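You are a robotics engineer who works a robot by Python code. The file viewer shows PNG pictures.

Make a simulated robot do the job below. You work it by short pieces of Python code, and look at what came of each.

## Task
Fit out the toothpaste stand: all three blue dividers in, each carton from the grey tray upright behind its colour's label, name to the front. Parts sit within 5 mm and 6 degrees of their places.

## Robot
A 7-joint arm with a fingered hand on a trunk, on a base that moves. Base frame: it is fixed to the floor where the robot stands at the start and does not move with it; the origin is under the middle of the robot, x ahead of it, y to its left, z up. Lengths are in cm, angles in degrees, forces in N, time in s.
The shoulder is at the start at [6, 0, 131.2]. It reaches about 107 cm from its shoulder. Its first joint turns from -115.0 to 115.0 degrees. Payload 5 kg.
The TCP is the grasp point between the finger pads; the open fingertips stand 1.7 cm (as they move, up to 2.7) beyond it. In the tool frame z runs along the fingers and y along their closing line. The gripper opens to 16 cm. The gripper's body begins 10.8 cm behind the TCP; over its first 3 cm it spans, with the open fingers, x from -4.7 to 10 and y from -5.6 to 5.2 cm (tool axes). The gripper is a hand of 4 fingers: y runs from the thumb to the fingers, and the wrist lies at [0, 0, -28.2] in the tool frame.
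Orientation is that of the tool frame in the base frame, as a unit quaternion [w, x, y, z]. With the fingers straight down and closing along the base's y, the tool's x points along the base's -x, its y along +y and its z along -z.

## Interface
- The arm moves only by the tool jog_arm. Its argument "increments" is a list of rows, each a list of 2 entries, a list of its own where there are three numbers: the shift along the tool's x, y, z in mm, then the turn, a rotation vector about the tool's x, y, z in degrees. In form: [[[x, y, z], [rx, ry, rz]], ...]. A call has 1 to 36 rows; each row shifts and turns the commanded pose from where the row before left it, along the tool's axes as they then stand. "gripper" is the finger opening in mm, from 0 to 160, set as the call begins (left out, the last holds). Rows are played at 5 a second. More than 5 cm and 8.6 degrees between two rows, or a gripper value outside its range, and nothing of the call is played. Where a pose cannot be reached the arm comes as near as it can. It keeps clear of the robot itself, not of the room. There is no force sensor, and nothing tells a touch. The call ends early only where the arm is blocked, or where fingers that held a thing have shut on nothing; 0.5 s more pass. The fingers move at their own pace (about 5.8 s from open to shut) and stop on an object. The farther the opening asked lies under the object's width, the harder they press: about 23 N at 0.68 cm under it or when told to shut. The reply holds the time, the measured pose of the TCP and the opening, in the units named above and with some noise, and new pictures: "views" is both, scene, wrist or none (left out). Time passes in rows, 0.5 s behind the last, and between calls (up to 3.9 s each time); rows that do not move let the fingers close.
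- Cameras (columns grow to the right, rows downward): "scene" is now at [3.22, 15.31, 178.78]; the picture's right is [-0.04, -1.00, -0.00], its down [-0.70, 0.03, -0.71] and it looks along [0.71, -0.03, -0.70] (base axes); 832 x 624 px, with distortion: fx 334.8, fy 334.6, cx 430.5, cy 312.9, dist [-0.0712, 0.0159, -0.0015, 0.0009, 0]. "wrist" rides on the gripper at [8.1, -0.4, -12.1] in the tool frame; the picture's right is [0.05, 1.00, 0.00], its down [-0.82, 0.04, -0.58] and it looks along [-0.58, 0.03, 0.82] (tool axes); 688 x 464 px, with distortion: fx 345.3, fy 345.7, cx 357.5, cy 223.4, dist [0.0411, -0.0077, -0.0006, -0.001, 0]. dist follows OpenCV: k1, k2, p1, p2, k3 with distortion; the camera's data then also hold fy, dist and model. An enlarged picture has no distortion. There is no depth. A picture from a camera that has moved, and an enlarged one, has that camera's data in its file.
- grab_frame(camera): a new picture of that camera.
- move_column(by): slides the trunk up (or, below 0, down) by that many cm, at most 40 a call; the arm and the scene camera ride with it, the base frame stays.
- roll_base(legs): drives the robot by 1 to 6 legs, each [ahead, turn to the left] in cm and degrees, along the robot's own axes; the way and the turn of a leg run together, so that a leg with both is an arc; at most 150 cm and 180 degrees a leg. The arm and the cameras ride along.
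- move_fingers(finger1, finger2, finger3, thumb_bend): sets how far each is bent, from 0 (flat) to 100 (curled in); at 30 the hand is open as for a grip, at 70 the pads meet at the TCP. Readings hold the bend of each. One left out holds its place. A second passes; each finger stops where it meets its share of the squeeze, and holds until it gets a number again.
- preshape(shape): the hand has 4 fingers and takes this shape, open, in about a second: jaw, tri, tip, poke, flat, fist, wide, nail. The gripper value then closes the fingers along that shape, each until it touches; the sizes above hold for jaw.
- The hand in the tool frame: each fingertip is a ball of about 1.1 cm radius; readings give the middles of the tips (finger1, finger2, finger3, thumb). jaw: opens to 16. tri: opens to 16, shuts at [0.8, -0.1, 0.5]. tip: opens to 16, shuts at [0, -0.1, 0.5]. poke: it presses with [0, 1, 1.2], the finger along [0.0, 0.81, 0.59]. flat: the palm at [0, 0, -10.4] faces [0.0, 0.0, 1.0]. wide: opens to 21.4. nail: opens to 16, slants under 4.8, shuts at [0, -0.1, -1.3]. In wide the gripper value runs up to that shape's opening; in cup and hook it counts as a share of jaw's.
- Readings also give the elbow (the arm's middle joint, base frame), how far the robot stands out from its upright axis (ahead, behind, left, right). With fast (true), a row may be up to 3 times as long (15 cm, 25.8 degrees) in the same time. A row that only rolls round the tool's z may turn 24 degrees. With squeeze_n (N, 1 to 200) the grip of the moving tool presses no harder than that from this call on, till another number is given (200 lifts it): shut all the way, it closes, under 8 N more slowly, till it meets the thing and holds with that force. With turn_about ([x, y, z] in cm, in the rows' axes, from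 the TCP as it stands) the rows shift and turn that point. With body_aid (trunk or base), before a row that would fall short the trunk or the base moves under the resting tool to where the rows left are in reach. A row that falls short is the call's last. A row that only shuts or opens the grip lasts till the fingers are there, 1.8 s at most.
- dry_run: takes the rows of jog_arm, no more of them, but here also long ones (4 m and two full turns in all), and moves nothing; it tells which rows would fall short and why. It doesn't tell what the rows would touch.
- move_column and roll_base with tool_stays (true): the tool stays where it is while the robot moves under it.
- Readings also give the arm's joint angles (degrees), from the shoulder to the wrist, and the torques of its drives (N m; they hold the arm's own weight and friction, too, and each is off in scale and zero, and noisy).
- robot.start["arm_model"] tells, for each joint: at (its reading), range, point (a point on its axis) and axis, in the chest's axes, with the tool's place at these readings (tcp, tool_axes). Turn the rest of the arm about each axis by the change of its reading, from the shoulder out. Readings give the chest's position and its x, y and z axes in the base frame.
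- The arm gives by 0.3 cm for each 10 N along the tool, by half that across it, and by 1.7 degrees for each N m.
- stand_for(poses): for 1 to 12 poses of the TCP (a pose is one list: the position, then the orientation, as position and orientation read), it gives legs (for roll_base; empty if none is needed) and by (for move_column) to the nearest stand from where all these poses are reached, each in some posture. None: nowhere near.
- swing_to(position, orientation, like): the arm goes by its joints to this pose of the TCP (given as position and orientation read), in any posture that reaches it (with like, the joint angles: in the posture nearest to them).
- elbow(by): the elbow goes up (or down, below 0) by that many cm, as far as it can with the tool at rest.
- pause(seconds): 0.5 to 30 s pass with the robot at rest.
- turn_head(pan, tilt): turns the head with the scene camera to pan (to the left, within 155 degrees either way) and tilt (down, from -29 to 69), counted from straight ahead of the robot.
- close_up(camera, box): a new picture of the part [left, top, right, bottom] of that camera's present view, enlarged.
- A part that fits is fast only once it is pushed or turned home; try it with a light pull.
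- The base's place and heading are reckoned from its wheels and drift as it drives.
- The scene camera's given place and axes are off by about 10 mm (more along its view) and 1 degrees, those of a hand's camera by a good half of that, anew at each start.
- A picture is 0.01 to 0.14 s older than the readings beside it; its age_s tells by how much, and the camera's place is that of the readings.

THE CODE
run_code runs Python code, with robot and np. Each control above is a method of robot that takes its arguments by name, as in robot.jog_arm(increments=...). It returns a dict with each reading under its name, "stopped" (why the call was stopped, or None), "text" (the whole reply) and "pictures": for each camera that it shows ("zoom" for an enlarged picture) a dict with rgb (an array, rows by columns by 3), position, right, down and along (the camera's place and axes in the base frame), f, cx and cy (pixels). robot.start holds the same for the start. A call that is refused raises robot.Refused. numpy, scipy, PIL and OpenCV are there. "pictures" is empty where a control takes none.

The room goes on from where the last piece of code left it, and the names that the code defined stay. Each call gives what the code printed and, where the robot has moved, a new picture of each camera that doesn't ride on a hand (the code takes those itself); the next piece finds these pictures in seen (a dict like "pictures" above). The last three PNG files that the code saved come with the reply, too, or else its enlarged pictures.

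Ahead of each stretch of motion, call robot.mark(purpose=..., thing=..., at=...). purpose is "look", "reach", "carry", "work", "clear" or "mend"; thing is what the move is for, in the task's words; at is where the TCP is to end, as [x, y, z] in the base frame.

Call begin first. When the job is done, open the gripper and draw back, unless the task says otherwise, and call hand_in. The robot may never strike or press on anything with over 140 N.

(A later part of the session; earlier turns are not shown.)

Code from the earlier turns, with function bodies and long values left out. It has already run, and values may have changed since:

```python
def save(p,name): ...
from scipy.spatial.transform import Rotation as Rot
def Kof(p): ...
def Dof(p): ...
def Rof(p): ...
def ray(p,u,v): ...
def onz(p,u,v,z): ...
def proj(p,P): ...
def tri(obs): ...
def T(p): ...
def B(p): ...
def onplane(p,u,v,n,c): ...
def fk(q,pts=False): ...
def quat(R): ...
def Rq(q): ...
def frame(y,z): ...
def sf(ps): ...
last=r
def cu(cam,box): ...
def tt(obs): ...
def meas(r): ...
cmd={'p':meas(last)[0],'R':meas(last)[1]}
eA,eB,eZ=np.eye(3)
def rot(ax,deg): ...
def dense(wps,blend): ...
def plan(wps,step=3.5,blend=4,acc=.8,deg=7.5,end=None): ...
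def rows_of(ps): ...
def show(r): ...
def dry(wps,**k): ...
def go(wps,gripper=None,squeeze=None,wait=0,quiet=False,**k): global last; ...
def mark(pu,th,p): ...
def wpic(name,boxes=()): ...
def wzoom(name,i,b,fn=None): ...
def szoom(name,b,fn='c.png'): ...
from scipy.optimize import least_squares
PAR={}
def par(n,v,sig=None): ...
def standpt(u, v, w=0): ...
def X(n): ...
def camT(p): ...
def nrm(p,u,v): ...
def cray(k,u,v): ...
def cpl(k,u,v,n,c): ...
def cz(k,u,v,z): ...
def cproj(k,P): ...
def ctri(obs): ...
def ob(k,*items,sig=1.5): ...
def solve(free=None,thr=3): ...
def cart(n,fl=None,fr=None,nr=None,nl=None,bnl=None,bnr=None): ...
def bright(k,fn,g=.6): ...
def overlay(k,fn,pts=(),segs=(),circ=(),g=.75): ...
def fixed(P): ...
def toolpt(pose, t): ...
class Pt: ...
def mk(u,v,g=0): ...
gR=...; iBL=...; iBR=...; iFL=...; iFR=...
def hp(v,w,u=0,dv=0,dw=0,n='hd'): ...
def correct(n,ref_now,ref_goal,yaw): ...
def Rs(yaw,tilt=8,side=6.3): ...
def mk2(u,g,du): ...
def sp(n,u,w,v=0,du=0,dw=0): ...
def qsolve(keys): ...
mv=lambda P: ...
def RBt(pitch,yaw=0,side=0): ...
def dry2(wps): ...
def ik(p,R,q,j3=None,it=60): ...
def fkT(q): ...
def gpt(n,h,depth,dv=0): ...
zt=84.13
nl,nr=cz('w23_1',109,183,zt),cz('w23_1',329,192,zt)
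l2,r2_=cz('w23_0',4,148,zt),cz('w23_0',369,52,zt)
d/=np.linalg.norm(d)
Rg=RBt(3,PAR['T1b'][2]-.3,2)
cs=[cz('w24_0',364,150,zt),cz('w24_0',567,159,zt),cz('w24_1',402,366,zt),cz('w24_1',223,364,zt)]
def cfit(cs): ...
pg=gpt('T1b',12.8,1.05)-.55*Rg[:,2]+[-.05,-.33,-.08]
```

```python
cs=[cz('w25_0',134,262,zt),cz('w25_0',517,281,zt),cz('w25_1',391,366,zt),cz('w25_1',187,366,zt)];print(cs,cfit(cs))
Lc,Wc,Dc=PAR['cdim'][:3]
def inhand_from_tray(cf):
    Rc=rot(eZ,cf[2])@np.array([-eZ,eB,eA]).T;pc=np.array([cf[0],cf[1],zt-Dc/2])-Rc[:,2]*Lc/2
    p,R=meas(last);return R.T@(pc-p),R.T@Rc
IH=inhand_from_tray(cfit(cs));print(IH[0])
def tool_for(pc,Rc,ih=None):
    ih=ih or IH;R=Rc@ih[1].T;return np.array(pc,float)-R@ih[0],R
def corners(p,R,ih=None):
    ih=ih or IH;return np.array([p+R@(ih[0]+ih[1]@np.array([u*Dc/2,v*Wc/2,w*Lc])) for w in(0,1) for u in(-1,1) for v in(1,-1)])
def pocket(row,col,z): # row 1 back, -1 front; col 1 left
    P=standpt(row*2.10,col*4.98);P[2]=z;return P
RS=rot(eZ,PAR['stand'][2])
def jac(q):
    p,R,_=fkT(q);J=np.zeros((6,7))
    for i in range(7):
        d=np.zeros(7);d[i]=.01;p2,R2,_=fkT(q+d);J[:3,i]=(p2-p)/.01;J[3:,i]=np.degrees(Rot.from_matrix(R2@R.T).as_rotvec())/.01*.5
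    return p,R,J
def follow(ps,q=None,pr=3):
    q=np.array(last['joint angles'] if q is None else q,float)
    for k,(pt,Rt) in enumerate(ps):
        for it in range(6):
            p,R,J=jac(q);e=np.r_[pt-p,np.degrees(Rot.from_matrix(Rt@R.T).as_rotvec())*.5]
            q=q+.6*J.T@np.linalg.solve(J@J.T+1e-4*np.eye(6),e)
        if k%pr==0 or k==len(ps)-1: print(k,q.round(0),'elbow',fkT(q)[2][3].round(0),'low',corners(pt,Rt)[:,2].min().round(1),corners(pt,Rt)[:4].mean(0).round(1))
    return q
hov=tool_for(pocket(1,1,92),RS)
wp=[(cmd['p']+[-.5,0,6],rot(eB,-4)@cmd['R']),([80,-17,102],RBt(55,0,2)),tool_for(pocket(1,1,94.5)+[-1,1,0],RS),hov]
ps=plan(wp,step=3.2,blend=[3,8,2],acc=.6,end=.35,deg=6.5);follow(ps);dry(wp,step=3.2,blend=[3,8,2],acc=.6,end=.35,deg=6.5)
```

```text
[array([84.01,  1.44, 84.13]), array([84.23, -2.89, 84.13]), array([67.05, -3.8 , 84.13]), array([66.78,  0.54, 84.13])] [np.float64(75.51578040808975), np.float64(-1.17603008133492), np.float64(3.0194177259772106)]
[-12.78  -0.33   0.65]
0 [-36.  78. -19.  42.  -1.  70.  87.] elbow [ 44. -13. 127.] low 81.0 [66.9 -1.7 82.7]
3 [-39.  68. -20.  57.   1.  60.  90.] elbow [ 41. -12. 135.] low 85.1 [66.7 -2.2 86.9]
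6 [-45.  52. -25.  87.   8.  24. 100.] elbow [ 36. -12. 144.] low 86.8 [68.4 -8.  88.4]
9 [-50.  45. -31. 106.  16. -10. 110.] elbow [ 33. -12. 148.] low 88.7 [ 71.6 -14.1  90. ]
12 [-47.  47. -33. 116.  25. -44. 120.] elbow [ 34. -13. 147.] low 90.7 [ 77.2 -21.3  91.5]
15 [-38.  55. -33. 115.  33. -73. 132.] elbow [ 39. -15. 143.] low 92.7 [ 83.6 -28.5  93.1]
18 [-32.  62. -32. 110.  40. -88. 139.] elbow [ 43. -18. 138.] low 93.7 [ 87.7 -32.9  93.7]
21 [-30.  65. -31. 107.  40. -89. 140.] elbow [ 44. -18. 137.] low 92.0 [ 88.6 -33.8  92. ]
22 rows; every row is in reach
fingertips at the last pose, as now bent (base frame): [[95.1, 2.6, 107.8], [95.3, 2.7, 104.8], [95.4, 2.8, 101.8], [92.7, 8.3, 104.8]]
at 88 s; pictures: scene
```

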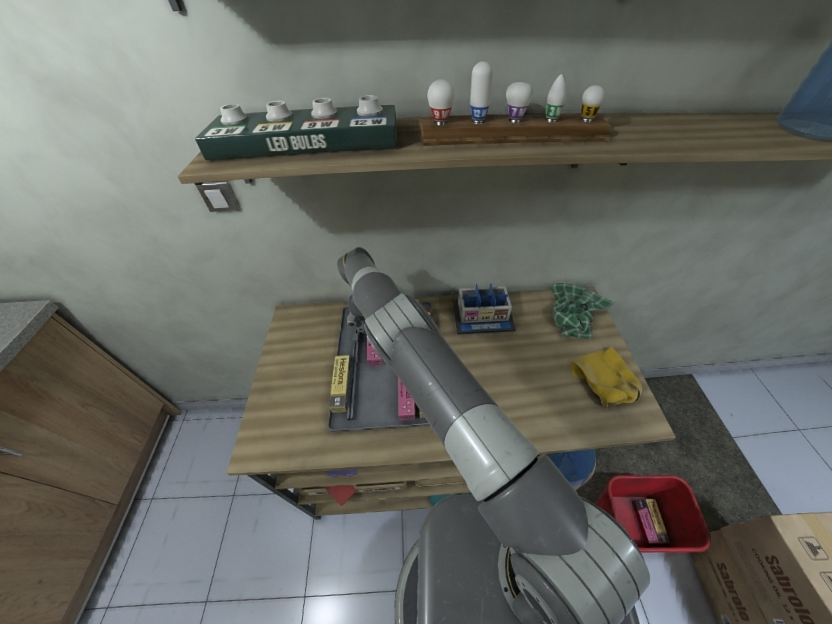

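```python
mark('carry','pink Taussol carton',tool_for(pocket(1,1,84.55),RS)[0])
wp[1]=([80,-17,103],RBt(55,0,2))
go(wp,step=3.2,blend=[3,8,2],acc=.6,end=.35,deg=6.5)
wpic('w26',[[230,0,490,174],[250,344,490,464]]);
```

```text
t 92.7 stop None p [ 87.56 -33.81 104.66] dp [ 0.3   0.21 -0.07] dR [-0.06 -0.02  0.46] gap 4.0
  bend [61.0, 61.0, 61.0, 59.0] tips [[2.99, 2.88, 0.67], [-0.02, 3.0, 0.61], [-3.03, 2.79, 0.53], [-0.03, -3.26, 0.37]]
  q [-30.2, 64.8, -31.2, 106.6, 40.1, -88.6, 139.7] tau [-0.39, -30.05, -9.46, -8.1, 0.82, -1.33, -0.32] elbow [ 43.7  -18.52 136.47] chest z 123.15
at 93 s; pictures: scene, a.png, b.png, c.png
```

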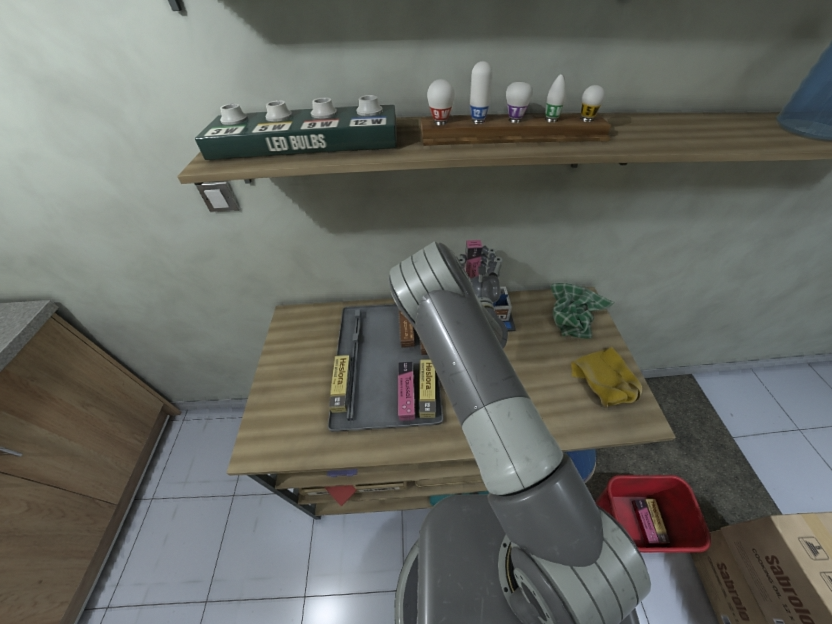

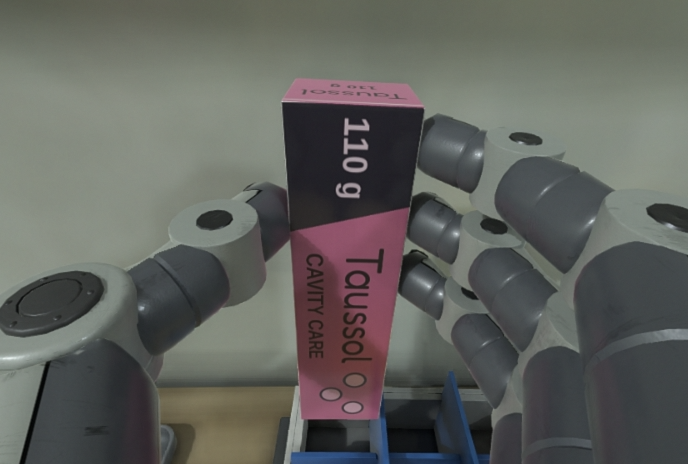

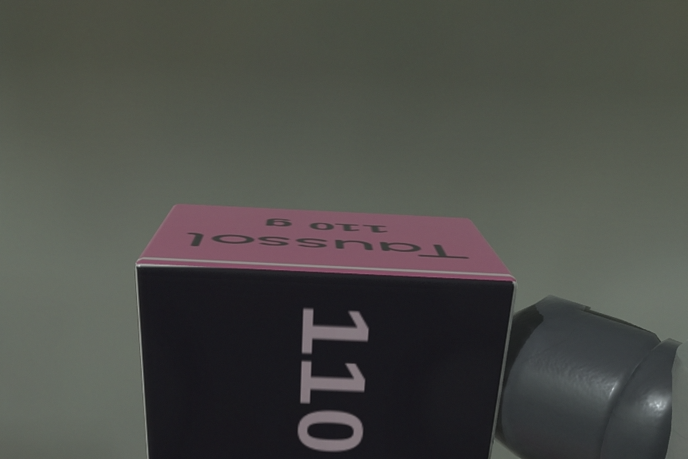

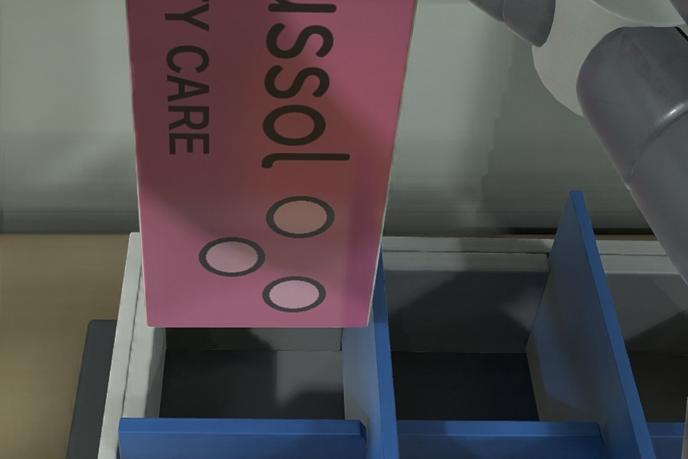

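```python
CK={'bl':(-1,1,0),'br':(-1,-1,0),'tl':(-1,1,1),'tr':(-1,-1,1),'kl':(1,1,1),'kr':(1,-1,1),'ml':(1,1,0),'mr':(1,-1,0)}
def pnp(items,prior=.3):
    p,R=meas(last);p0=p+R@IH[0];R0=R@IH[1]
    def f(x):
        Rc=Rot.from_rotvec(np.radians(x[3:])).as_matrix()@R0;r=[]
        for k,n,u,v in items:
            s=CK[n];r.append((cproj(k,p0+x[:3]+Rc@np.array([s[0]*Dc/2,s[1]*Wc/2,s[2]*Lc]))[0]-[u,v])/1.5)
        return np.r_[np.concatenate(r),x*prior*[1,1,1,.3,.3,.3]]
    s=least_squares(f,np.zeros(6));Rc=Rot.from_rotvec(np.radians(s.x[3:])).as_matrix()@R0;pc=p0+s.x[:3]
    print('carton bottom',pc,'rot',np.degrees(Rot.from_matrix(Rc).as_rotvec()),'change',s.x,'res',s.fun[:-6].round(1))
    return R.T@(pc-p),R.T@Rc
SK={'BL':lambda:X(('st',1,1,0)),'BR':lambda:X(('st',1,-1,0)),'FL':lambda:X(('st',-1,1,0)),'FR':lambda:X(('st',-1,-1,0)),'iFL':iFL,'iFR':iFR,'iBL':iBL,'iBR':iBR}
for n,(u,v,a) in {'dLb':(293,112,90.88),'dRb':(457,103,90.86),'dLf':(338,331,82.0),'dRf':(512,321,81.97),'lL':(128,260,86.62),'lR':(656,235,86.54)}.items(): SK[n]=fixed(cpl('s22',u,v,eA,a));print(n,SK[n]())
def soff(items):
    d=np.array([cz(k,u,v,SK[n]()[2])-SK[n]() for k,n,u,v in items]);print('stand seen off by',d[:,:2].tolist() and d[:,:2].round(2).tolist());return d.mean(0)
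IH2=pnp([('w26_0','tl',135,262),('w26_0','tr',517,280),('w26_0','kl',175,205),('w26_0','kr',469,218),('w26_1','bl',147,327),('w26_1','br',368,327)])
off=soff([('w26_1','BL',130,233),('w26_1','dRb',576,192),('w26_1','lL',120,418)])
```

```text
dLb [ 90.88 -36.47  90.98]
dRb [ 90.86 -41.36  91.02]
dLf [ 82.   -36.38  90.99]
dRf [ 81.97 -41.3   91.05]
lL [ 86.62 -31.12  89.49]
lR [ 86.54 -46.63  89.45]
carton bottom [ 88.66 -33.8   91.95] rot [-0.27  0.41  0.27] change [-0.21 -0.17  0.02 -0.21  0.43  0.09] res [ 0.1 -0.4 -0.  -0.8 -1.4  0.4  1.3  1.4 -0.3 -0.2  0.4 -0.3]
stand seen off by [[-0.26, -0.03], [-0.25, 0.12], [-0.22, 0.04]]
at 93 s; pictures: none, as the robot has not moved
```

```python
IH=IH2
def aim(pc,Rc=None):
    pt,Rt=tool_for(pc,RS if Rc is None else Rc);p,R=meas(last)
    return cmd['p']+pt-p,Rt@R.T@cmd['R']
g1=aim(pocket(1,1,91.4)+off+[.05,.04,0]);g2=aim(pocket(1,1,88.9)+off+[.03,.04,0])
go([g1,g2],step=.8,acc=.25,end=.25,blend=.4)
wpic('w27',[[250,344,490,464]]);
```

```text
t 94.5 stop None p [ 87.14 -33.81 101.66] dp [ 0.27  0.21 -0.02] dR [ 0.08 -0.04  0.35] gap 4.0
  bend [61.0, 61.0, 61.0, 59.0] tips [[2.99, 2.88, 0.67], [-0.02, 3.0, 0.61], [-3.03, 2.79, 0.53], [-0.03, -3.26, 0.37]]
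  q [-28.9, 68.4, -28.9, 104.8, 43.4, -91.6, 140.1] tau [-0.2, -28.89, -9.52, -7.57, 0.66, -1.19, -0.27] elbow [ 44.84 -18.4  134.37] chest z 123.15
at 95 s; pictures: scene, a.png, b.png
```

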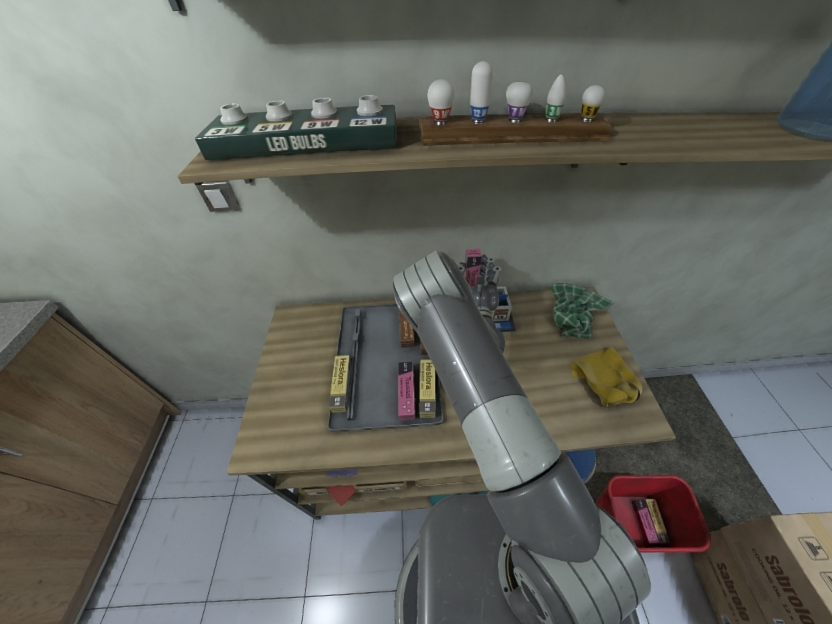

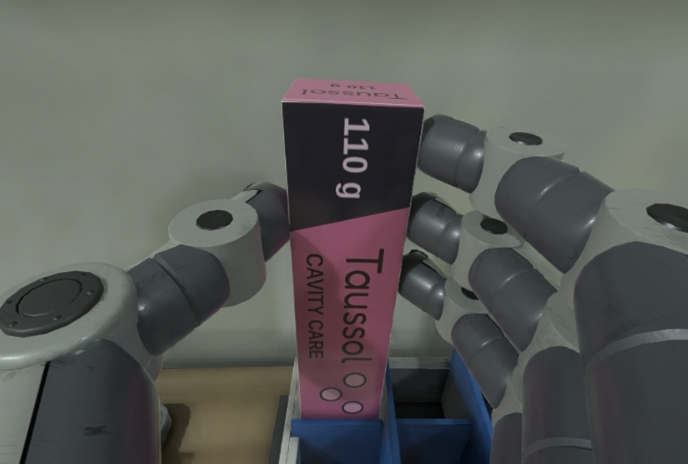

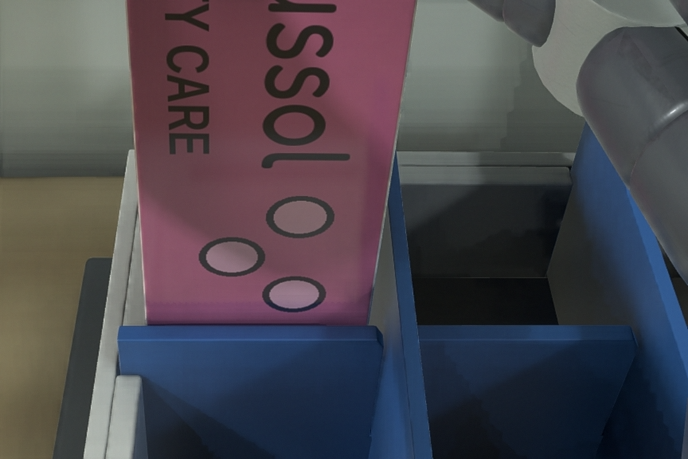

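```python
c=cmd['p'].copy();R=cmd['R']
go([(c+[-.02,-.08,-.4],R),(c+[-.02,-.08,-1.3],R)],step=.5,acc=.2,end=.3,blend=.2)
assert meas(last)[0][2]-cmd['p'][2]<.3
go([(c+[-.02,-.08,-4.45],R)],step=.8,acc=.3,end=.15)
wpic('w28',[[230,304,490,464]]);szoom('s28',[440,235,530,325]);
```

```text
t 95.8 stop None p [ 87.08 -33.88 100.47] dp [0.24 0.23 0.09] dR [ 0.08 -0.04  0.35] gap 4.0
  bend [61.0, 61.0, 61.0, 59.0] tips [[2.99, 2.88, 0.67], [-0.02, 3.0, 0.61], [-3.03, 2.79, 0.53], [-0.03, -3.26, 0.37]]
  q [-29.0, 70.5, -28.9, 103.6, 44.6, -92.2, 140.8] tau [-0.21, -28.6, -8.2, -7.56, 0.73, -1.28, -0.31] elbow [ 45.16 -18.16 133.02] chest z 123.27
t 97.6 stop None p [ 86.94 -33.87  97.19] dp [ 0.09  0.24 -0.04] dR [ 0.08 -0.04  0.35] gap 4.0
  bend [61.0, 61.0, 61.0, 59.0] tips [[2.99, 2.88, 0.67], [-0.02, 3.0, 0.61], [-3.03, 2.79, 0.53], [-0.03, -3.26, 0.37]]
  q [-27.6, 74.4, -27.1, 100.6, 46.4, -94.0, 140.7] tau [-0.51, -29.31, -9.18, -7.51, 0.88, -1.5, -0.3] elbow [ 45.93 -18.84 130.16] chest z 123.27
at 98 s; pictures: scene, a.png, b.png, c.png
```

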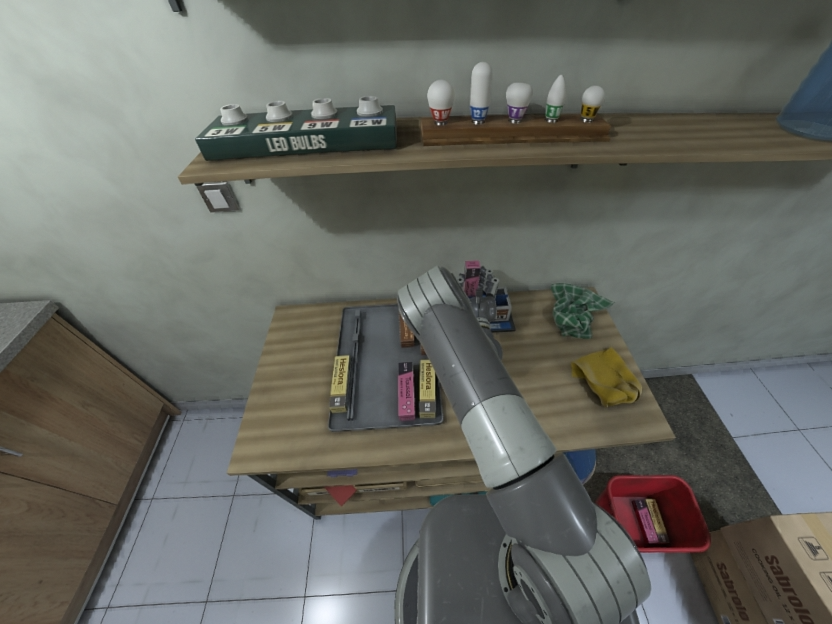

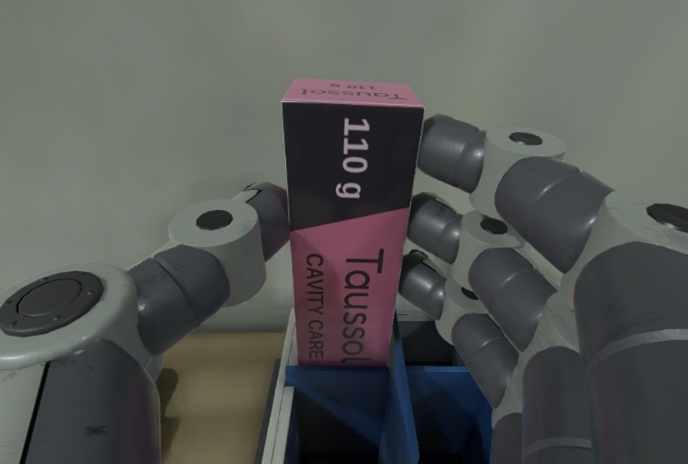

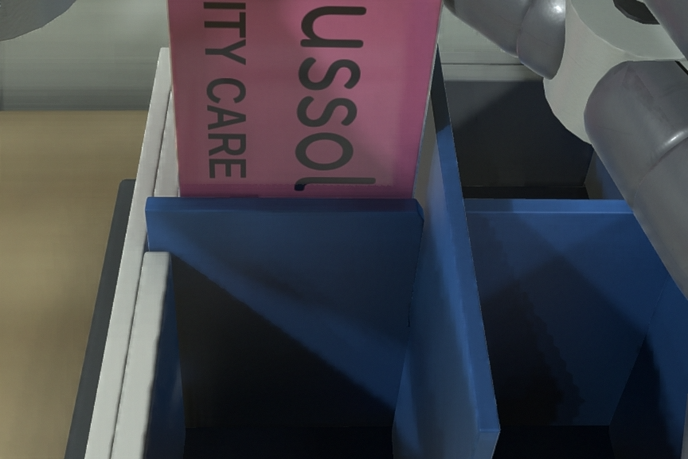

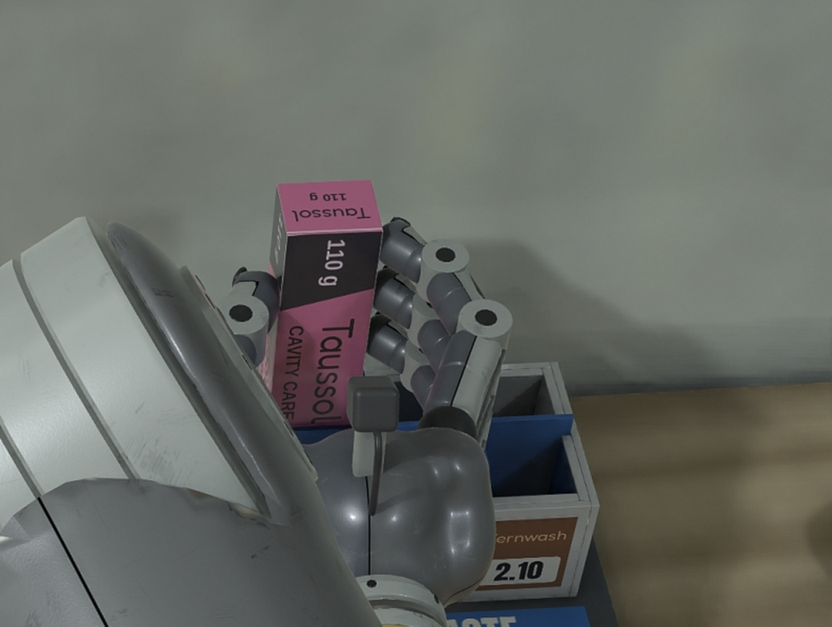

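```python
def line3(obs):
    ns=[];cs_=[]
    for k,a,b in obs:
        o,d1=cray(k,*a);_,d2=cray(k,*b);n=np.cross(d1,d2);n/=np.linalg.norm(n);ns.append(n);cs_.append(n@o)
    return lambda a:np.linalg.lstsq(np.array(ns)[:,1:],np.array(cs_)-np.array(ns)[:,0]*a,rcond=None)[0]
print('left rim',line3([('w2_2',(683,0),(603,175)),('w3_0',(686,5),(667,165)),('A_d2',(222,440),(211,545))])(50))
c=cmd['p'].copy();R=cmd['R'];BLplace=(c.copy(),R.copy(),meas(last),IH)
mark('clear','pink Taussol carton',c+[-6,0,1])
go([(c+[0,0,-.15],R)],gripper=55,wait=3)
Rg=RBt(0,PAR['F2'][2]-.4,2);pg=gpt('F2',13,.9)-.55*Rg[:,2];print(pg)
wp=[(c+[-6,0,.6],R),([79,-24,99],RBt(55,0,2)),(pg+[0,0,8],Rg),(pg+[-.1,-.7,3],Rg)]
follow(plan(wp,step=3.2,blend=[2.5,6,3],acc=.7,end=.5,deg=7.5));dry(wp)
```

```text
left rim [10.62 81.51]
t 98.7 stop None p [ 87.16 -33.88  97.18] dp [0.32 0.23 0.1 ] dR [ 0.13 -0.14  0.45] gap 5.52
  bend [57.0, 56.0, 57.0, 56.0] tips [[2.97, 3.81, 0.62], [-0.02, 3.83, 0.73], [-3.02, 3.68, 0.57], [-0.04, -3.99, 0.47]]
  q [-27.5, 74.6, -27.0, 100.3, 46.5, -94.1, 140.7] tau [-0.34, -29.13, -8.56, -5.9, 0.65, -0.97, -0.32] elbow [ 46.14 -19.04 130.18] chest z 123.27
[ 82.94 -18.28  83.78]
0 [-28.  74. -27. 102.  47. -95. 141.] elbow [ 46. -19. 130.] low 84.5 [ 87.3 -34.   84.5]
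3 [-31.  68. -26. 114.  47. -98. 143.] elbow [ 44. -17. 134.] low 85.1 [ 80.9 -32.9  85.2]
6 [-39.  52. -30. 120.  24. -58. 128.] elbow [ 38. -15. 144.] low 86.0 [ 75.  -27.   86.7]
9 [-36.  44. -25. 110.  -0. -16. 119.] elbow [ 36. -18. 149.] low 87.0 [ 71.  -22.8  88.4]
12 [-19.  48.  -5.  88. -15.  27. 103.] elbow [ 41. -24. 146.] low 87.8 [ 69.7 -20.5  89.4]
15 [-16.  65.  -0.  55. -21.  69.  84.] elbow [ 46. -25. 136.] low 88.7 [ 70.  -18.5  90.7]
18 [-15.  72.  -0.  48. -22.  71.  82.] elbow [ 47. -25. 132.] low 84.1 [ 70.1 -18.8  86.8]
19 [-15.  72.  -0.  48. -21.  71.  82.] elbow [ 48. -25. 131.] low 83.6 [ 70.1 -18.9  86.3]
19 rows; every row is in reach
fingertips at the last pose, as now bent (base frame): [[87.7, 14.8, 86.4], [85.0, 13.5, 86.3], [82.2, 12.4, 86.4], [81.7, 20.6, 86.4]]
at 99 s; pictures: scene
```

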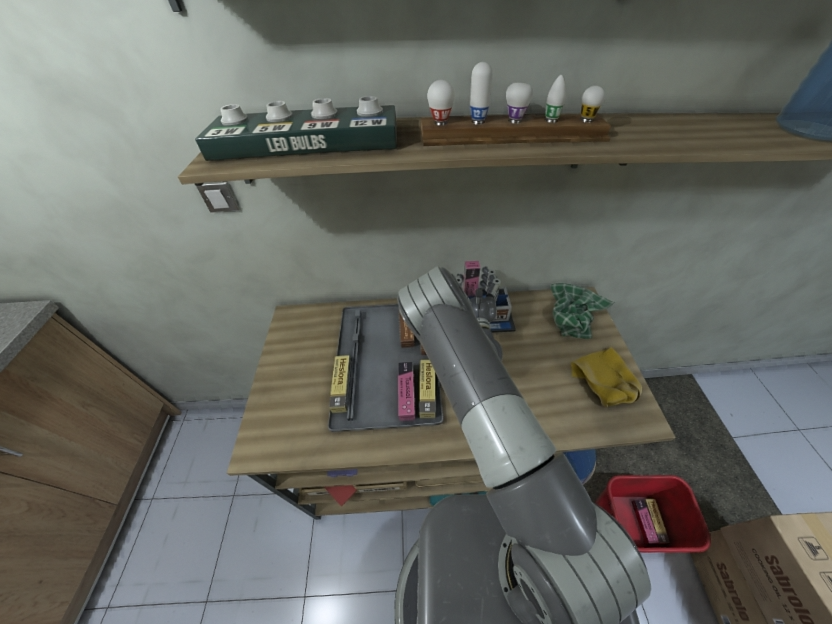

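```python
def hand(g,shape='jaw'):
    t=g/6.4;S=[]
    def chain(x,pts,r):
        for (a,b),rr in zip(zip(pts[:-1],pts[1:]),r):
            for s in np.linspace(0,1,4): q=np.array(a)*(1-s)+np.array(b)*s;S.append([x,q[0],q[1],rr[0]*(1-s)+rr[1]*s])
    for x in (3,0,-3):
        if shape=='tip' and x: chain(x,[(12.4,-1.6),(10.2,-3.3),(7,-6),(3.5,-10.4)],[(1.05,1.25),(1.25,1.4),(1.4,1.4)])
        else: chain(x,[(g/2+1.0,.6),(3+2.8*t,-1.1-.6*t),(5.2+1.4*t,-4.9-.7*t),(3.5,-10.4)],[(1.05,1.25),(1.25,1.4),(1.4,1.4)])
    chain(0,[(-g/2-1.25,.4),(-2.7-2.55*t,-1.7-.3*t),(-5.6-1.5*t,-5.2-.6*t),(-3.7,-10.4)],[(1.15,1.35),(1.35,1.7),(1.7,1.7)])
    for x in(-2,2):
        for y in(-2.7,0,2.7): S.append([x,y,-13.6,3.1])
    S+=[[8.1,-.4,-12.5,2.1],[-7,-1,-16,2.8],[0,0,-19,4.5],[0,0,-23,5.5],[0,0,-28.2,7]]
    return np.array(S)
WORLD={}
def setbox(n,c,R,h): WORLD[n]=(np.array(c,float),R,np.array(h,float))
setbox('stand',standpt(0,0,-3.3),RS,[4.95,8.22,3.35]);setbox('long',standpt(0,0,0),RS,[.14,7.8,1.2])
for s in(1,-1): setbox(f'short{s}',standpt(0,2.5*s,0),RS,[4.45,.14,2.72])
setbox('table',[67,-25,79],np.eye(3),[30,60,1.75]);setbox('wall',[107,0,100],np.eye(3),[10,200,100]);setbox('shelf',[85,-60,141.5],np.eye(3),[12.5,90,.8]);setbox('rack',[69,4.95,81.6],rot(eZ,.7),[20,.85,.85])
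def lying(n,k=None): c_=PAR[k or n];setbox(n,[c_[0],c_[1],zt-Dc/2],rot(eZ,c_[2]),[Lc/2,Wc/2,Dc/2])
def standing(n,row,col): setbox(n,pocket(row,col,(84.55 if row>0 else 81.66)+Lc/2),RS,[Dc/2+.15,Wc/2+.15,Lc/2])
for n in('T2','F1','F2','H1','H2'): lying(n)
standing('T1',1,1)
def clear(ps,g,held=None,shape='jaw',skip=()):
    H=hand(g,shape);out={}
    if held:
        G=np.array([IH[0]+IH[1]@np.array([u*Dc/2,v*Wc/2,w*Lc]) for w in np.linspace(0,1,18) for u in np.linspace(-1,1,5) for v in np.linspace(-1,1,9) if abs(u)==1 or abs(v)==1])
    for k,(p,R) in enumerate(ps):
        for tag,P,r in [('hand',p+H[:,:3]@R.T,H[:,3])]+([('held',p+G@R.T,0)] if held else []):
            for n,(c_,Rb,h) in WORLD.items():
                if n==held or n in skip: continue
                q=np.abs((P-c_)@Rb)-h;d=(np.linalg.norm(np.maximum(q,0),axis=1)+np.minimum(q.max(1),0)-r).min()
                if d<2.0: out.setdefault((tag,n),[]).append((k,round(float(d),1)))
    print(len(ps),'rows')
    for k,v in out.items(): print(' ',k,v)
kw=dict(step=3.2,blend=[2.5,6,3],acc=.7,end=.5,deg=7.5)
wp=[(c+[-6.5,0,.6],R),([78,-24,99],RBt(55,0,2)),(pg+[0,0,8],Rg),(pg+[-.1,-.8,2.8],Rg)]
clear(plan(wp,**kw),5.5)
```

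```text
21 rows
  ('hand', 'short-1') [(0, 1.8)]
  ('hand', 'T1') [(0, 0.2), (1, 0.7)]
  ('hand', 'F1') [(19, 1.5), (20, 1.1)]
  ('hand', 'F2') [(19, 1.5), (20, 1.0)]
at 99 s; pictures: none, as the robot has not moved
```

```python
mark('reach','brown Fernwash carton',pg)
go(wp,**kw)
wpic('w29',[[100,0,490,260],[230,230,490,404]]);
```

```text
t 103.2 stop None p [ 82.95 -19.01  86.63] dp [0.11 0.07 0.05] dR [0.38 0.12 0.24] gap 5.52
  bend [56.0, 56.0, 57.0, 56.0] tips [[2.97, 3.81, 0.62], [-0.02, 3.83, 0.73], [-3.02, 3.68, 0.57], [-0.04, -3.99, 0.47]]
  q [-15.1, 72.8, 0.1, 47.0, -21.7, 71.3, 82.0] tau [0.67, -36.64, -1.64, -12.81, -0.15, -0.1, -0.2] elbow [ 47.73 -25.25 130.89] chest z 123.11
at 103 s; pictures: scene, a.png, b.png, c.png
```

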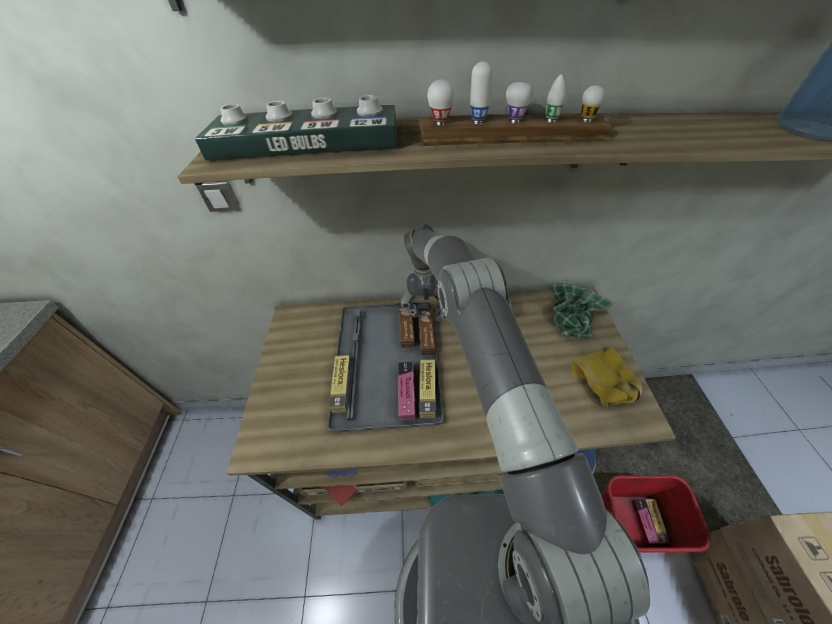

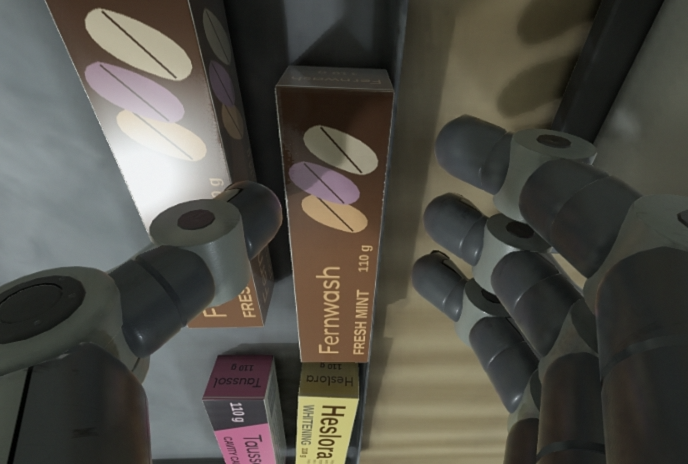

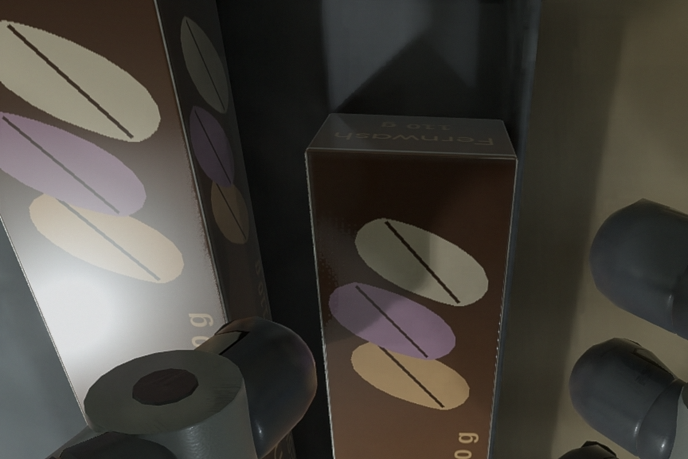

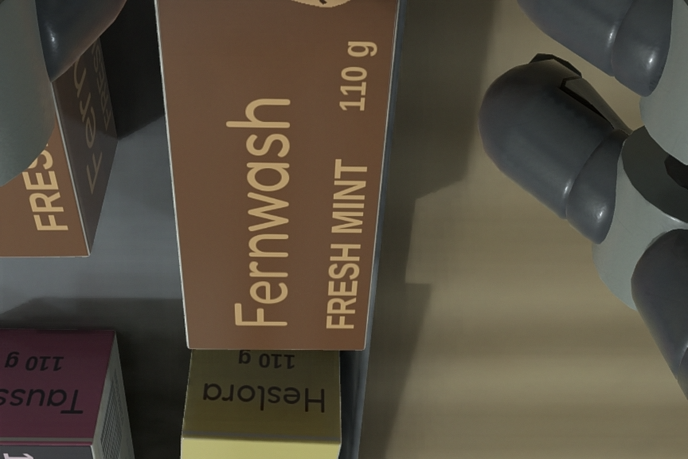

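```python
cs=[cz('w29_0',305,149,zt),cz('w29_0',518,156,zt),cz('w29_1',363,350,zt),cz('w29_1',187,349,zt)];print(cs,cfit(cs))
print('F1 right edge',cz('w29_0',156,0,zt),cz('w29_0',222,318,zt),cz('w29_1',90,257,zt))
p,R=meas(last);print('thumb',p+R@[0,-4.02,.42],'finger',p+R@[0,3.77,.62]);print('thumb visual inner edge',cz('w29_0',316,385,(p+R@[0,-4.02,.42])[2]))
print('rim',cz('w29_0',531,20,81.6))
```

```text
[array([ 87.21, -16.04,  84.13]), array([ 87.28, -20.42,  84.13]), array([ 69.96, -20.62,  84.13]), array([ 69.91, -16.26,  84.13])] [np.float64(78.5892561789845), np.float64(-18.33370402865088), np.float64(0.6956997596940722)]
F1 right edge [ 89.66 -13.58  84.13] [ 83.19 -13.72  84.13] [ 73.42 -14.24  84.13]
thumb [ 82.91 -15.    86.1 ] finger [ 82.98 -22.79  86.12]
thumb visual inner edge [ 82.69 -16.24  86.1 ]
rim [ 89.52 -20.72  81.6 ]
at 103 s; pictures: none, as the robot has not moved
```

```python
c=cmd['p'].copy();R=cmd['R']
go([(c+[0,.18,-.8],R),(c+[0,.18,-2.0],R),(c+[0,.95,-2.05],R)],step=.6,acc=.3,end=.3,blend=[.5,.2])
assert meas(last)[0][2]-cmd['p'][2]<.35
go([(c+[0,.6,-3.0],R)],step=.5,acc=.3,end=.25)
assert meas(last)[0][2]-cmd['p'][2]<.35
go([],gripper=0,squeeze=15,wait=2)
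wpic('w30',[[230,0,490,174],[230,280,490,454]]);
```

```text
t 104.8 stop None p [ 83.04 -18.08  84.54] dp [0.2  0.05 0.01] dR [0.36 0.01 0.13] gap 5.43
  bend [56.0, 56.0, 57.0, 56.0] tips [[2.97, 3.81, 0.62], [-0.02, 3.83, 0.73], [-3.02, 3.68, 0.57], [-0.03, -4.13, 0.53]]
  q [-15.8, 75.3, -0.1, 45.0, -21.4, 70.7, 82.9] tau [-0.07, -35.91, -1.85, -14.37, -0.08, 0.14, -0.31] elbow [ 47.78 -24.75 129.36] chest z 123.11
t 105.6 stop None p [ 83.11 -18.28  83.66] dp [0.27 0.2  0.08] dR [0.25 0.04 0.27] gap 5.57
  bend [56.0, 56.0, 57.0, 56.0] tips [[2.97, 3.81, 0.62], [-0.02, 3.83, 0.73], [-3.02, 3.68, 0.57], [0.02, -3.96, 0.35]]
  q [-15.6, 76.1, 0.0, 44.6, -21.2, 70.1, 82.9] tau [-0.18, -36.52, -2.32, -13.34, -0.32, -0.07, -0.2] elbow [ 47.85 -24.59 128.42] chest z 123.11
t 107.3 stop None p [ 83.05 -18.27  83.62] dp [0.21 0.21 0.04] dR [ 0.22 -0.08  0.27] gap 4.04
  bend [61.0, 61.0, 61.0, 59.0] tips [[2.96, 2.8, 0.61], [-0.09, 2.84, 0.54], [-2.98, 2.84, 0.62], [0.01, -3.27, 0.34]]
  q [-15.7, 76.2, -0.1, 44.6, -21.2, 70.0, 83.0] tau [0.56, -36.15, -1.64, -11.75, -0.2, -0.19, -0.18] elbow [ 47.85 -24.59 128.42] chest z 123.11
at 107 s; pictures: scene, a.png, b.png, c.png
```

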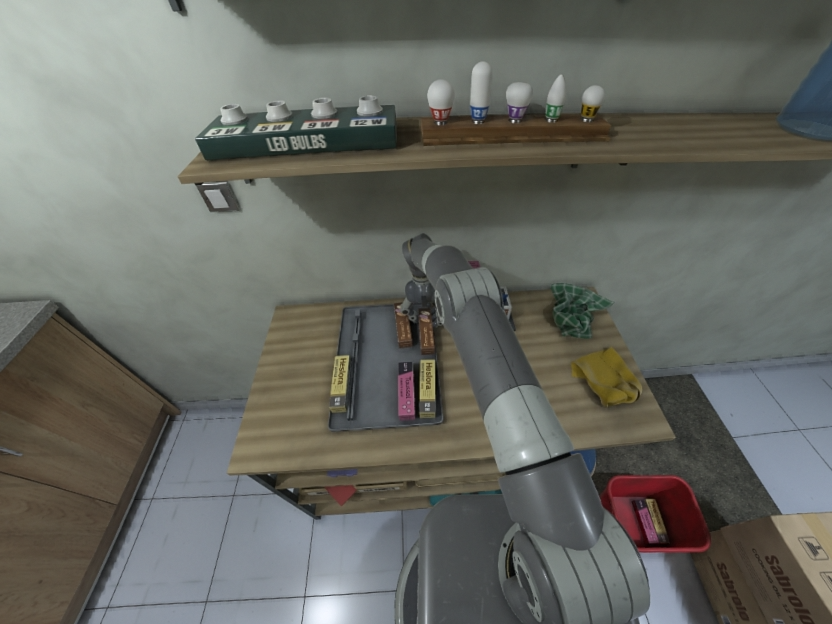

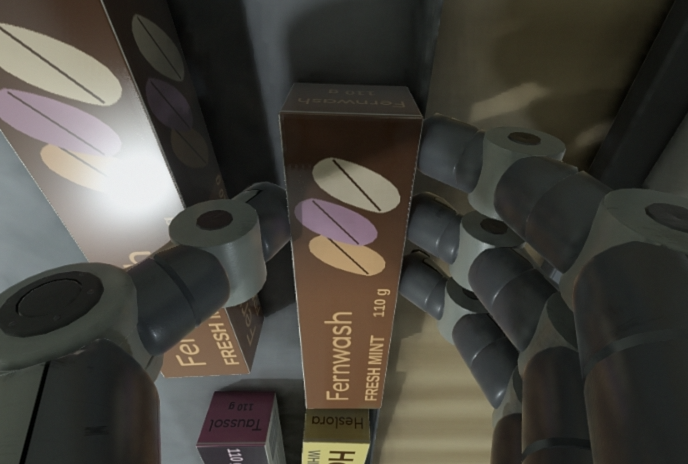

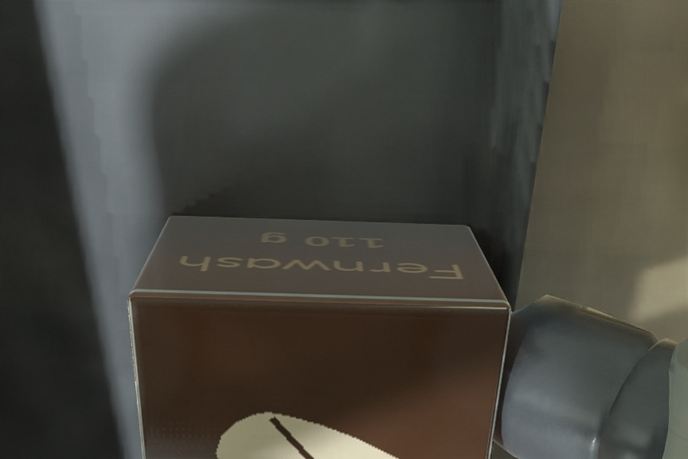

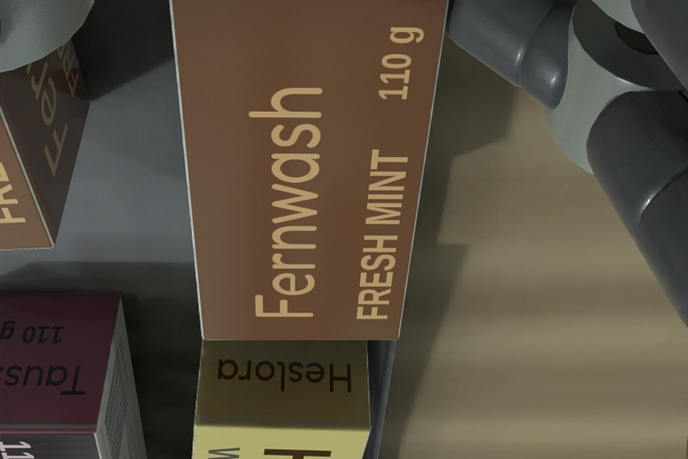

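```python
cs=[cz('w30_0',128,291,zt),cz('w30_0',511,304,zt),cz('w30_1',399,340,zt),cz('w30_1',202,340,zt)];print(cs,cfit(cs))
IH=inhand_from_tray(cfit(cs));print(IH[0])
bias=np.array([-.32,-.05,0]);RSb=rot(eZ,-.5)@rot(eB,-.3)@RS
def tf(pc): return tool_for(np.array(pc)+bias,RSb)
print('check of bias on the first carton',BLplace[0],tool_for(pocket(1,1,84.55),RS,BLplace[3])[0])
wp=[(cmd['p']+[-.7,0,6],rot(eB,-4)@cmd['R']),([76,-29,103],RBt(55,0,2)),tf(pocket(1,-1,94.3)+[-5,0,0]),tf(pocket(1,-1,93.8)),tf(pocket(1,-1,91.8))]
kw=dict(step=3.2,blend=[3,8,3,1.5],acc=.6,end=.35,deg=6.5)
ps=plan(wp,**kw);follow(ps);clear(ps,4,'F2');dry(wp,**kw)
```

```text
[array([ 87.13, -15.87,  84.13]), array([ 87.19, -20.23,  84.13]), array([ 69.8 , -20.56,  84.13]), array([ 69.74, -16.17,  84.13])] [np.float64(78.46603189196827), np.float64(-18.207748985729104), np.float64(1.033800834045962)]
[-13.17  -0.07   1.21]
check of bias on the first carton [ 86.84 -34.11  97.23] [ 87.38 -33.9   97.25]
0 [-16.  74.  -0.  47. -21.  68.  84.] elbow [ 48. -25. 130.] low 81.1 [ 69.6 -18.5  82.9]
3 [-16.  64.  -0.  61. -19.  59.  88.] elbow [ 46. -25. 137.] low 85.1 [ 69.  -18.8  86.8]
6 [-18.  46.  -5.  92. -15.  23. 104.] elbow [ 40. -25. 147.] low 86.7 [ 68.2 -22.4  88.3]
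9 [-30.  38. -21. 113.  -7. -11. 118.] elbow [ 35. -22. 152.] low 88.5 [ 68.6 -26.2  89.8]
12 [-32.  38. -29. 125.   8. -45. 122.] elbow [ 35. -21. 151.] low 90.4 [ 71.8 -31.4  91.3]
15 [-22.  47. -27. 124.  18. -77. 132.] elbow [ 40. -25. 147.] low 92.4 [ 78.3 -38.6  92.8]
18 [-13.  55. -25. 115.  25. -93. 139.] elbow [ 44. -29. 142.] low 94.1 [ 84.7 -43.8  94.1]
21 [-13.  59. -25. 108.  25. -89. 138.] elbow [ 45. -29. 140.] low 92.8 [ 88.1 -43.8  92.8]
23 [-13.  60. -24. 107.  26. -90. 138.] elbow [ 45. -29. 139.] low 91.8 [ 88.2 -43.8  91.8]
24 rows
  ('hand', 'table') [(0, 1.7)]
  ('hand', 'F1') [(0, -0.2), (1, 0.4), (2, 1.5)]
  ('held', 'table') [(0, 0.4), (1, 1.3)]
  ('held', 'short-1') [(21, 1.7), (22, 1.1), (23, 0.8)]
24 rows; every row is in reach
fingertips at the last pose, as now bent (base frame): [[99.0, -6.5, 107.9], [99.1, -6.6, 104.9], [99.1, -6.5, 101.9], [96.6, -0.9, 105.0]]
at 107 s; pictures: scene
```

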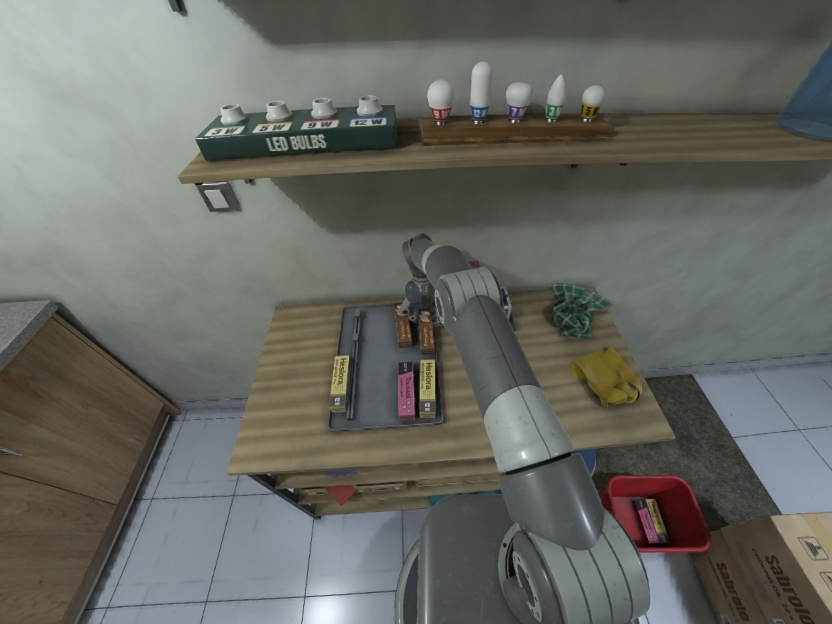

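```python
bias=np.array([-.54,-.2,0]);RSb=rot(eZ,-.4)@RS
wp=wp[:2]+[tf(pocket(1,-1,94.3)+[-5,0,0]),tf(pocket(1,-1,93.8)),tf(pocket(1,-1,91.8))]
mark('carry','brown Fernwash carton',tool_for(pocket(1,-1,84.55),RS)[0])
go(wp,**kw)
wpic('w31',[[230,0,490,174],[200,344,440,464]]);
```

```text
t 112.2 stop None p [ 86.97 -44.03 105.08] dp [0.22 0.09 0.12] dR [0.22 0.25 0.34] gap 4.04
  bend [61.0, 61.0, 61.0, 59.0] tips [[2.96, 2.8, 0.61], [-0.09, 2.84, 0.54], [-2.98, 2.84, 0.62], [0.01, -3.27, 0.34]]
  q [-12.8, 60.1, -24.6, 106.7, 24.5, -89.2, 138.6] tau [0.18, -29.78, -7.05, -8.88, 0.63, -1.48, -0.29] elbow [ 45.32 -28.8  139.23] chest z 123.23
at 112 s; pictures: scene, a.png, b.png, c.png
```

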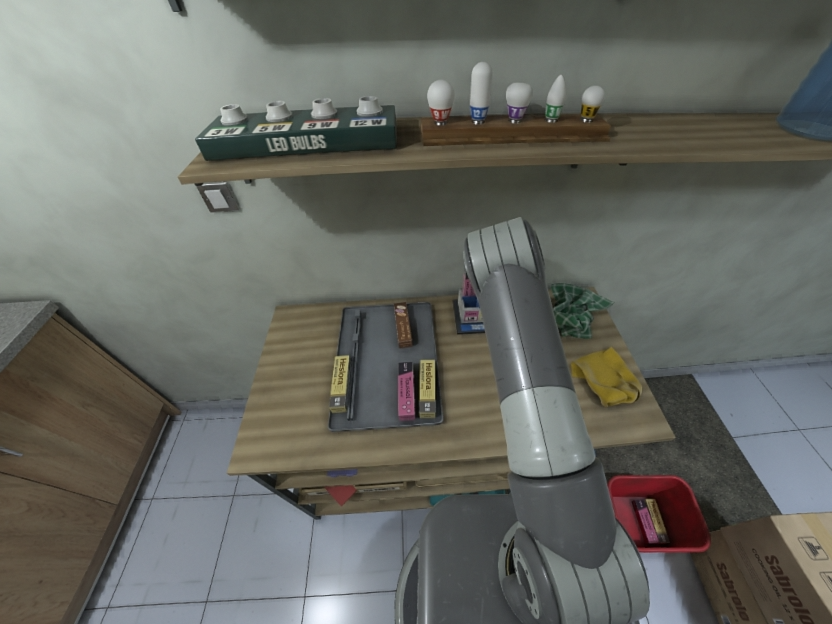

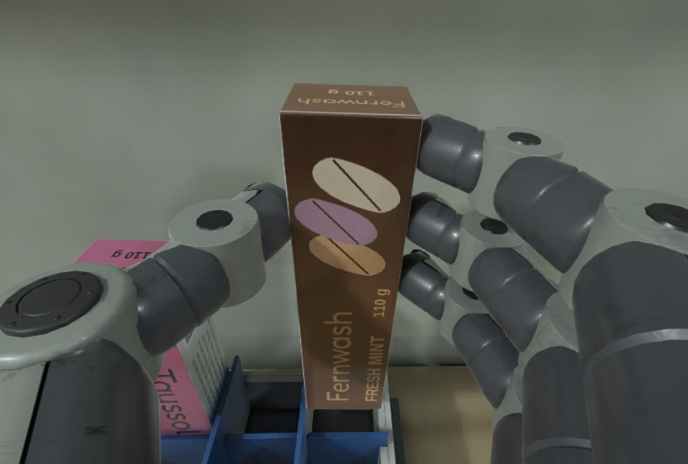

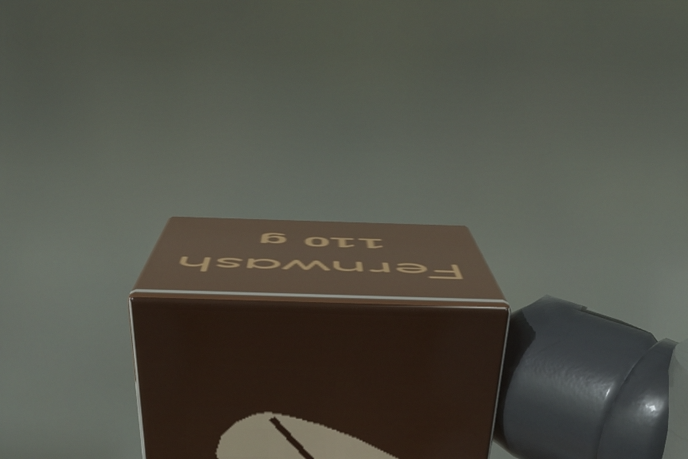

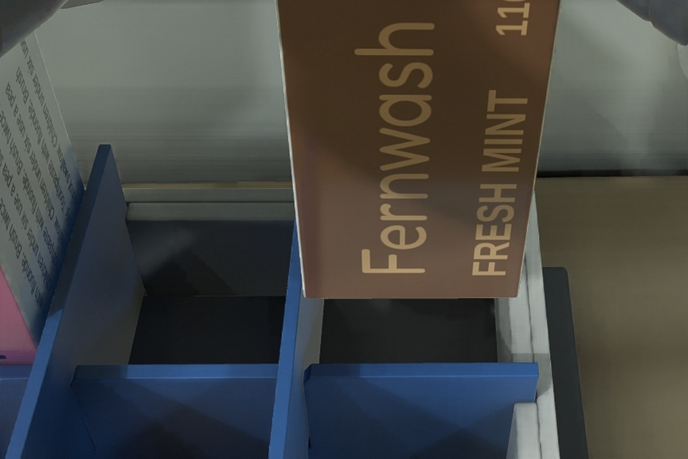

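```python
IH=pnp([('w31_0','tl',129,291),('w31_0','tr',511,303),('w31_0','kl',169,216),('w31_0','kr',466,226),('w31_1','bl',303,298),('w31_1','br',517,297)])
off=soff([('w31_1','dLb',105,145),('w31_1','lR',538,363)])
print('short R at crossing',cz('w31_1',284,366,91.03),'right liner inner',cz('w31_1',514,404,88.33),gR())
p,R=meas(last);e=pocket(1,-1,0)[:2]+off[:2]-(p+R@IH[0])[:2];print('to go',e);assert np.abs(e).max()<.6
g1=aim(pocket(1,-1,91.4)+off+[.05,-.02,0]);g2=aim(pocket(1,-1,88.9)+off+[.03,-.02,0])
go([g1,g2],step=.8,acc=.25,end=.25,blend=.4)
wpic('w32',[[200,344,440,464]]);
```

```text
carton bottom [ 88.14 -43.68  92.06] rot [ 0.21  0.68 -0.03] change [ 0.01  0.17  0.15 -0.01  0.43  0.32] res [ 0.2  0.2 -0.4 -0.6 -0.7  0.4  1.1  0.2 -0.2  0.1 -0.  -0.2]
stand seen off by [[-0.25, 0.15], [-0.26, 0.15]]
short R at crossing [ 85.59 -41.15  91.03] right liner inner [ 85.92 -46.01  88.33] [ 86.4  -46.12  88.33]
to go [0.12 0.03]
t 113.9 stop None p [ 87.03 -43.87 101.62] dp [ 0.29  0.19 -0.17] dR [0.3  0.04 0.17] gap 4.04
  bend [61.0, 61.0, 61.0, 59.0] tips [[2.96, 2.8, 0.61], [-0.09, 2.84, 0.54], [-2.98, 2.84, 0.62], [0.01, -3.27, 0.34]]
  q [-11.9, 64.6, -22.8, 104.3, 28.2, -92.6, 138.6] tau [0.81, -30.14, -6.75, -8.19, 0.85, -1.47, -0.4] elbow [ 46.21 -29.02 136.35] chest z 123.2
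at 114 s; pictures: scene, a.png, b.png
```

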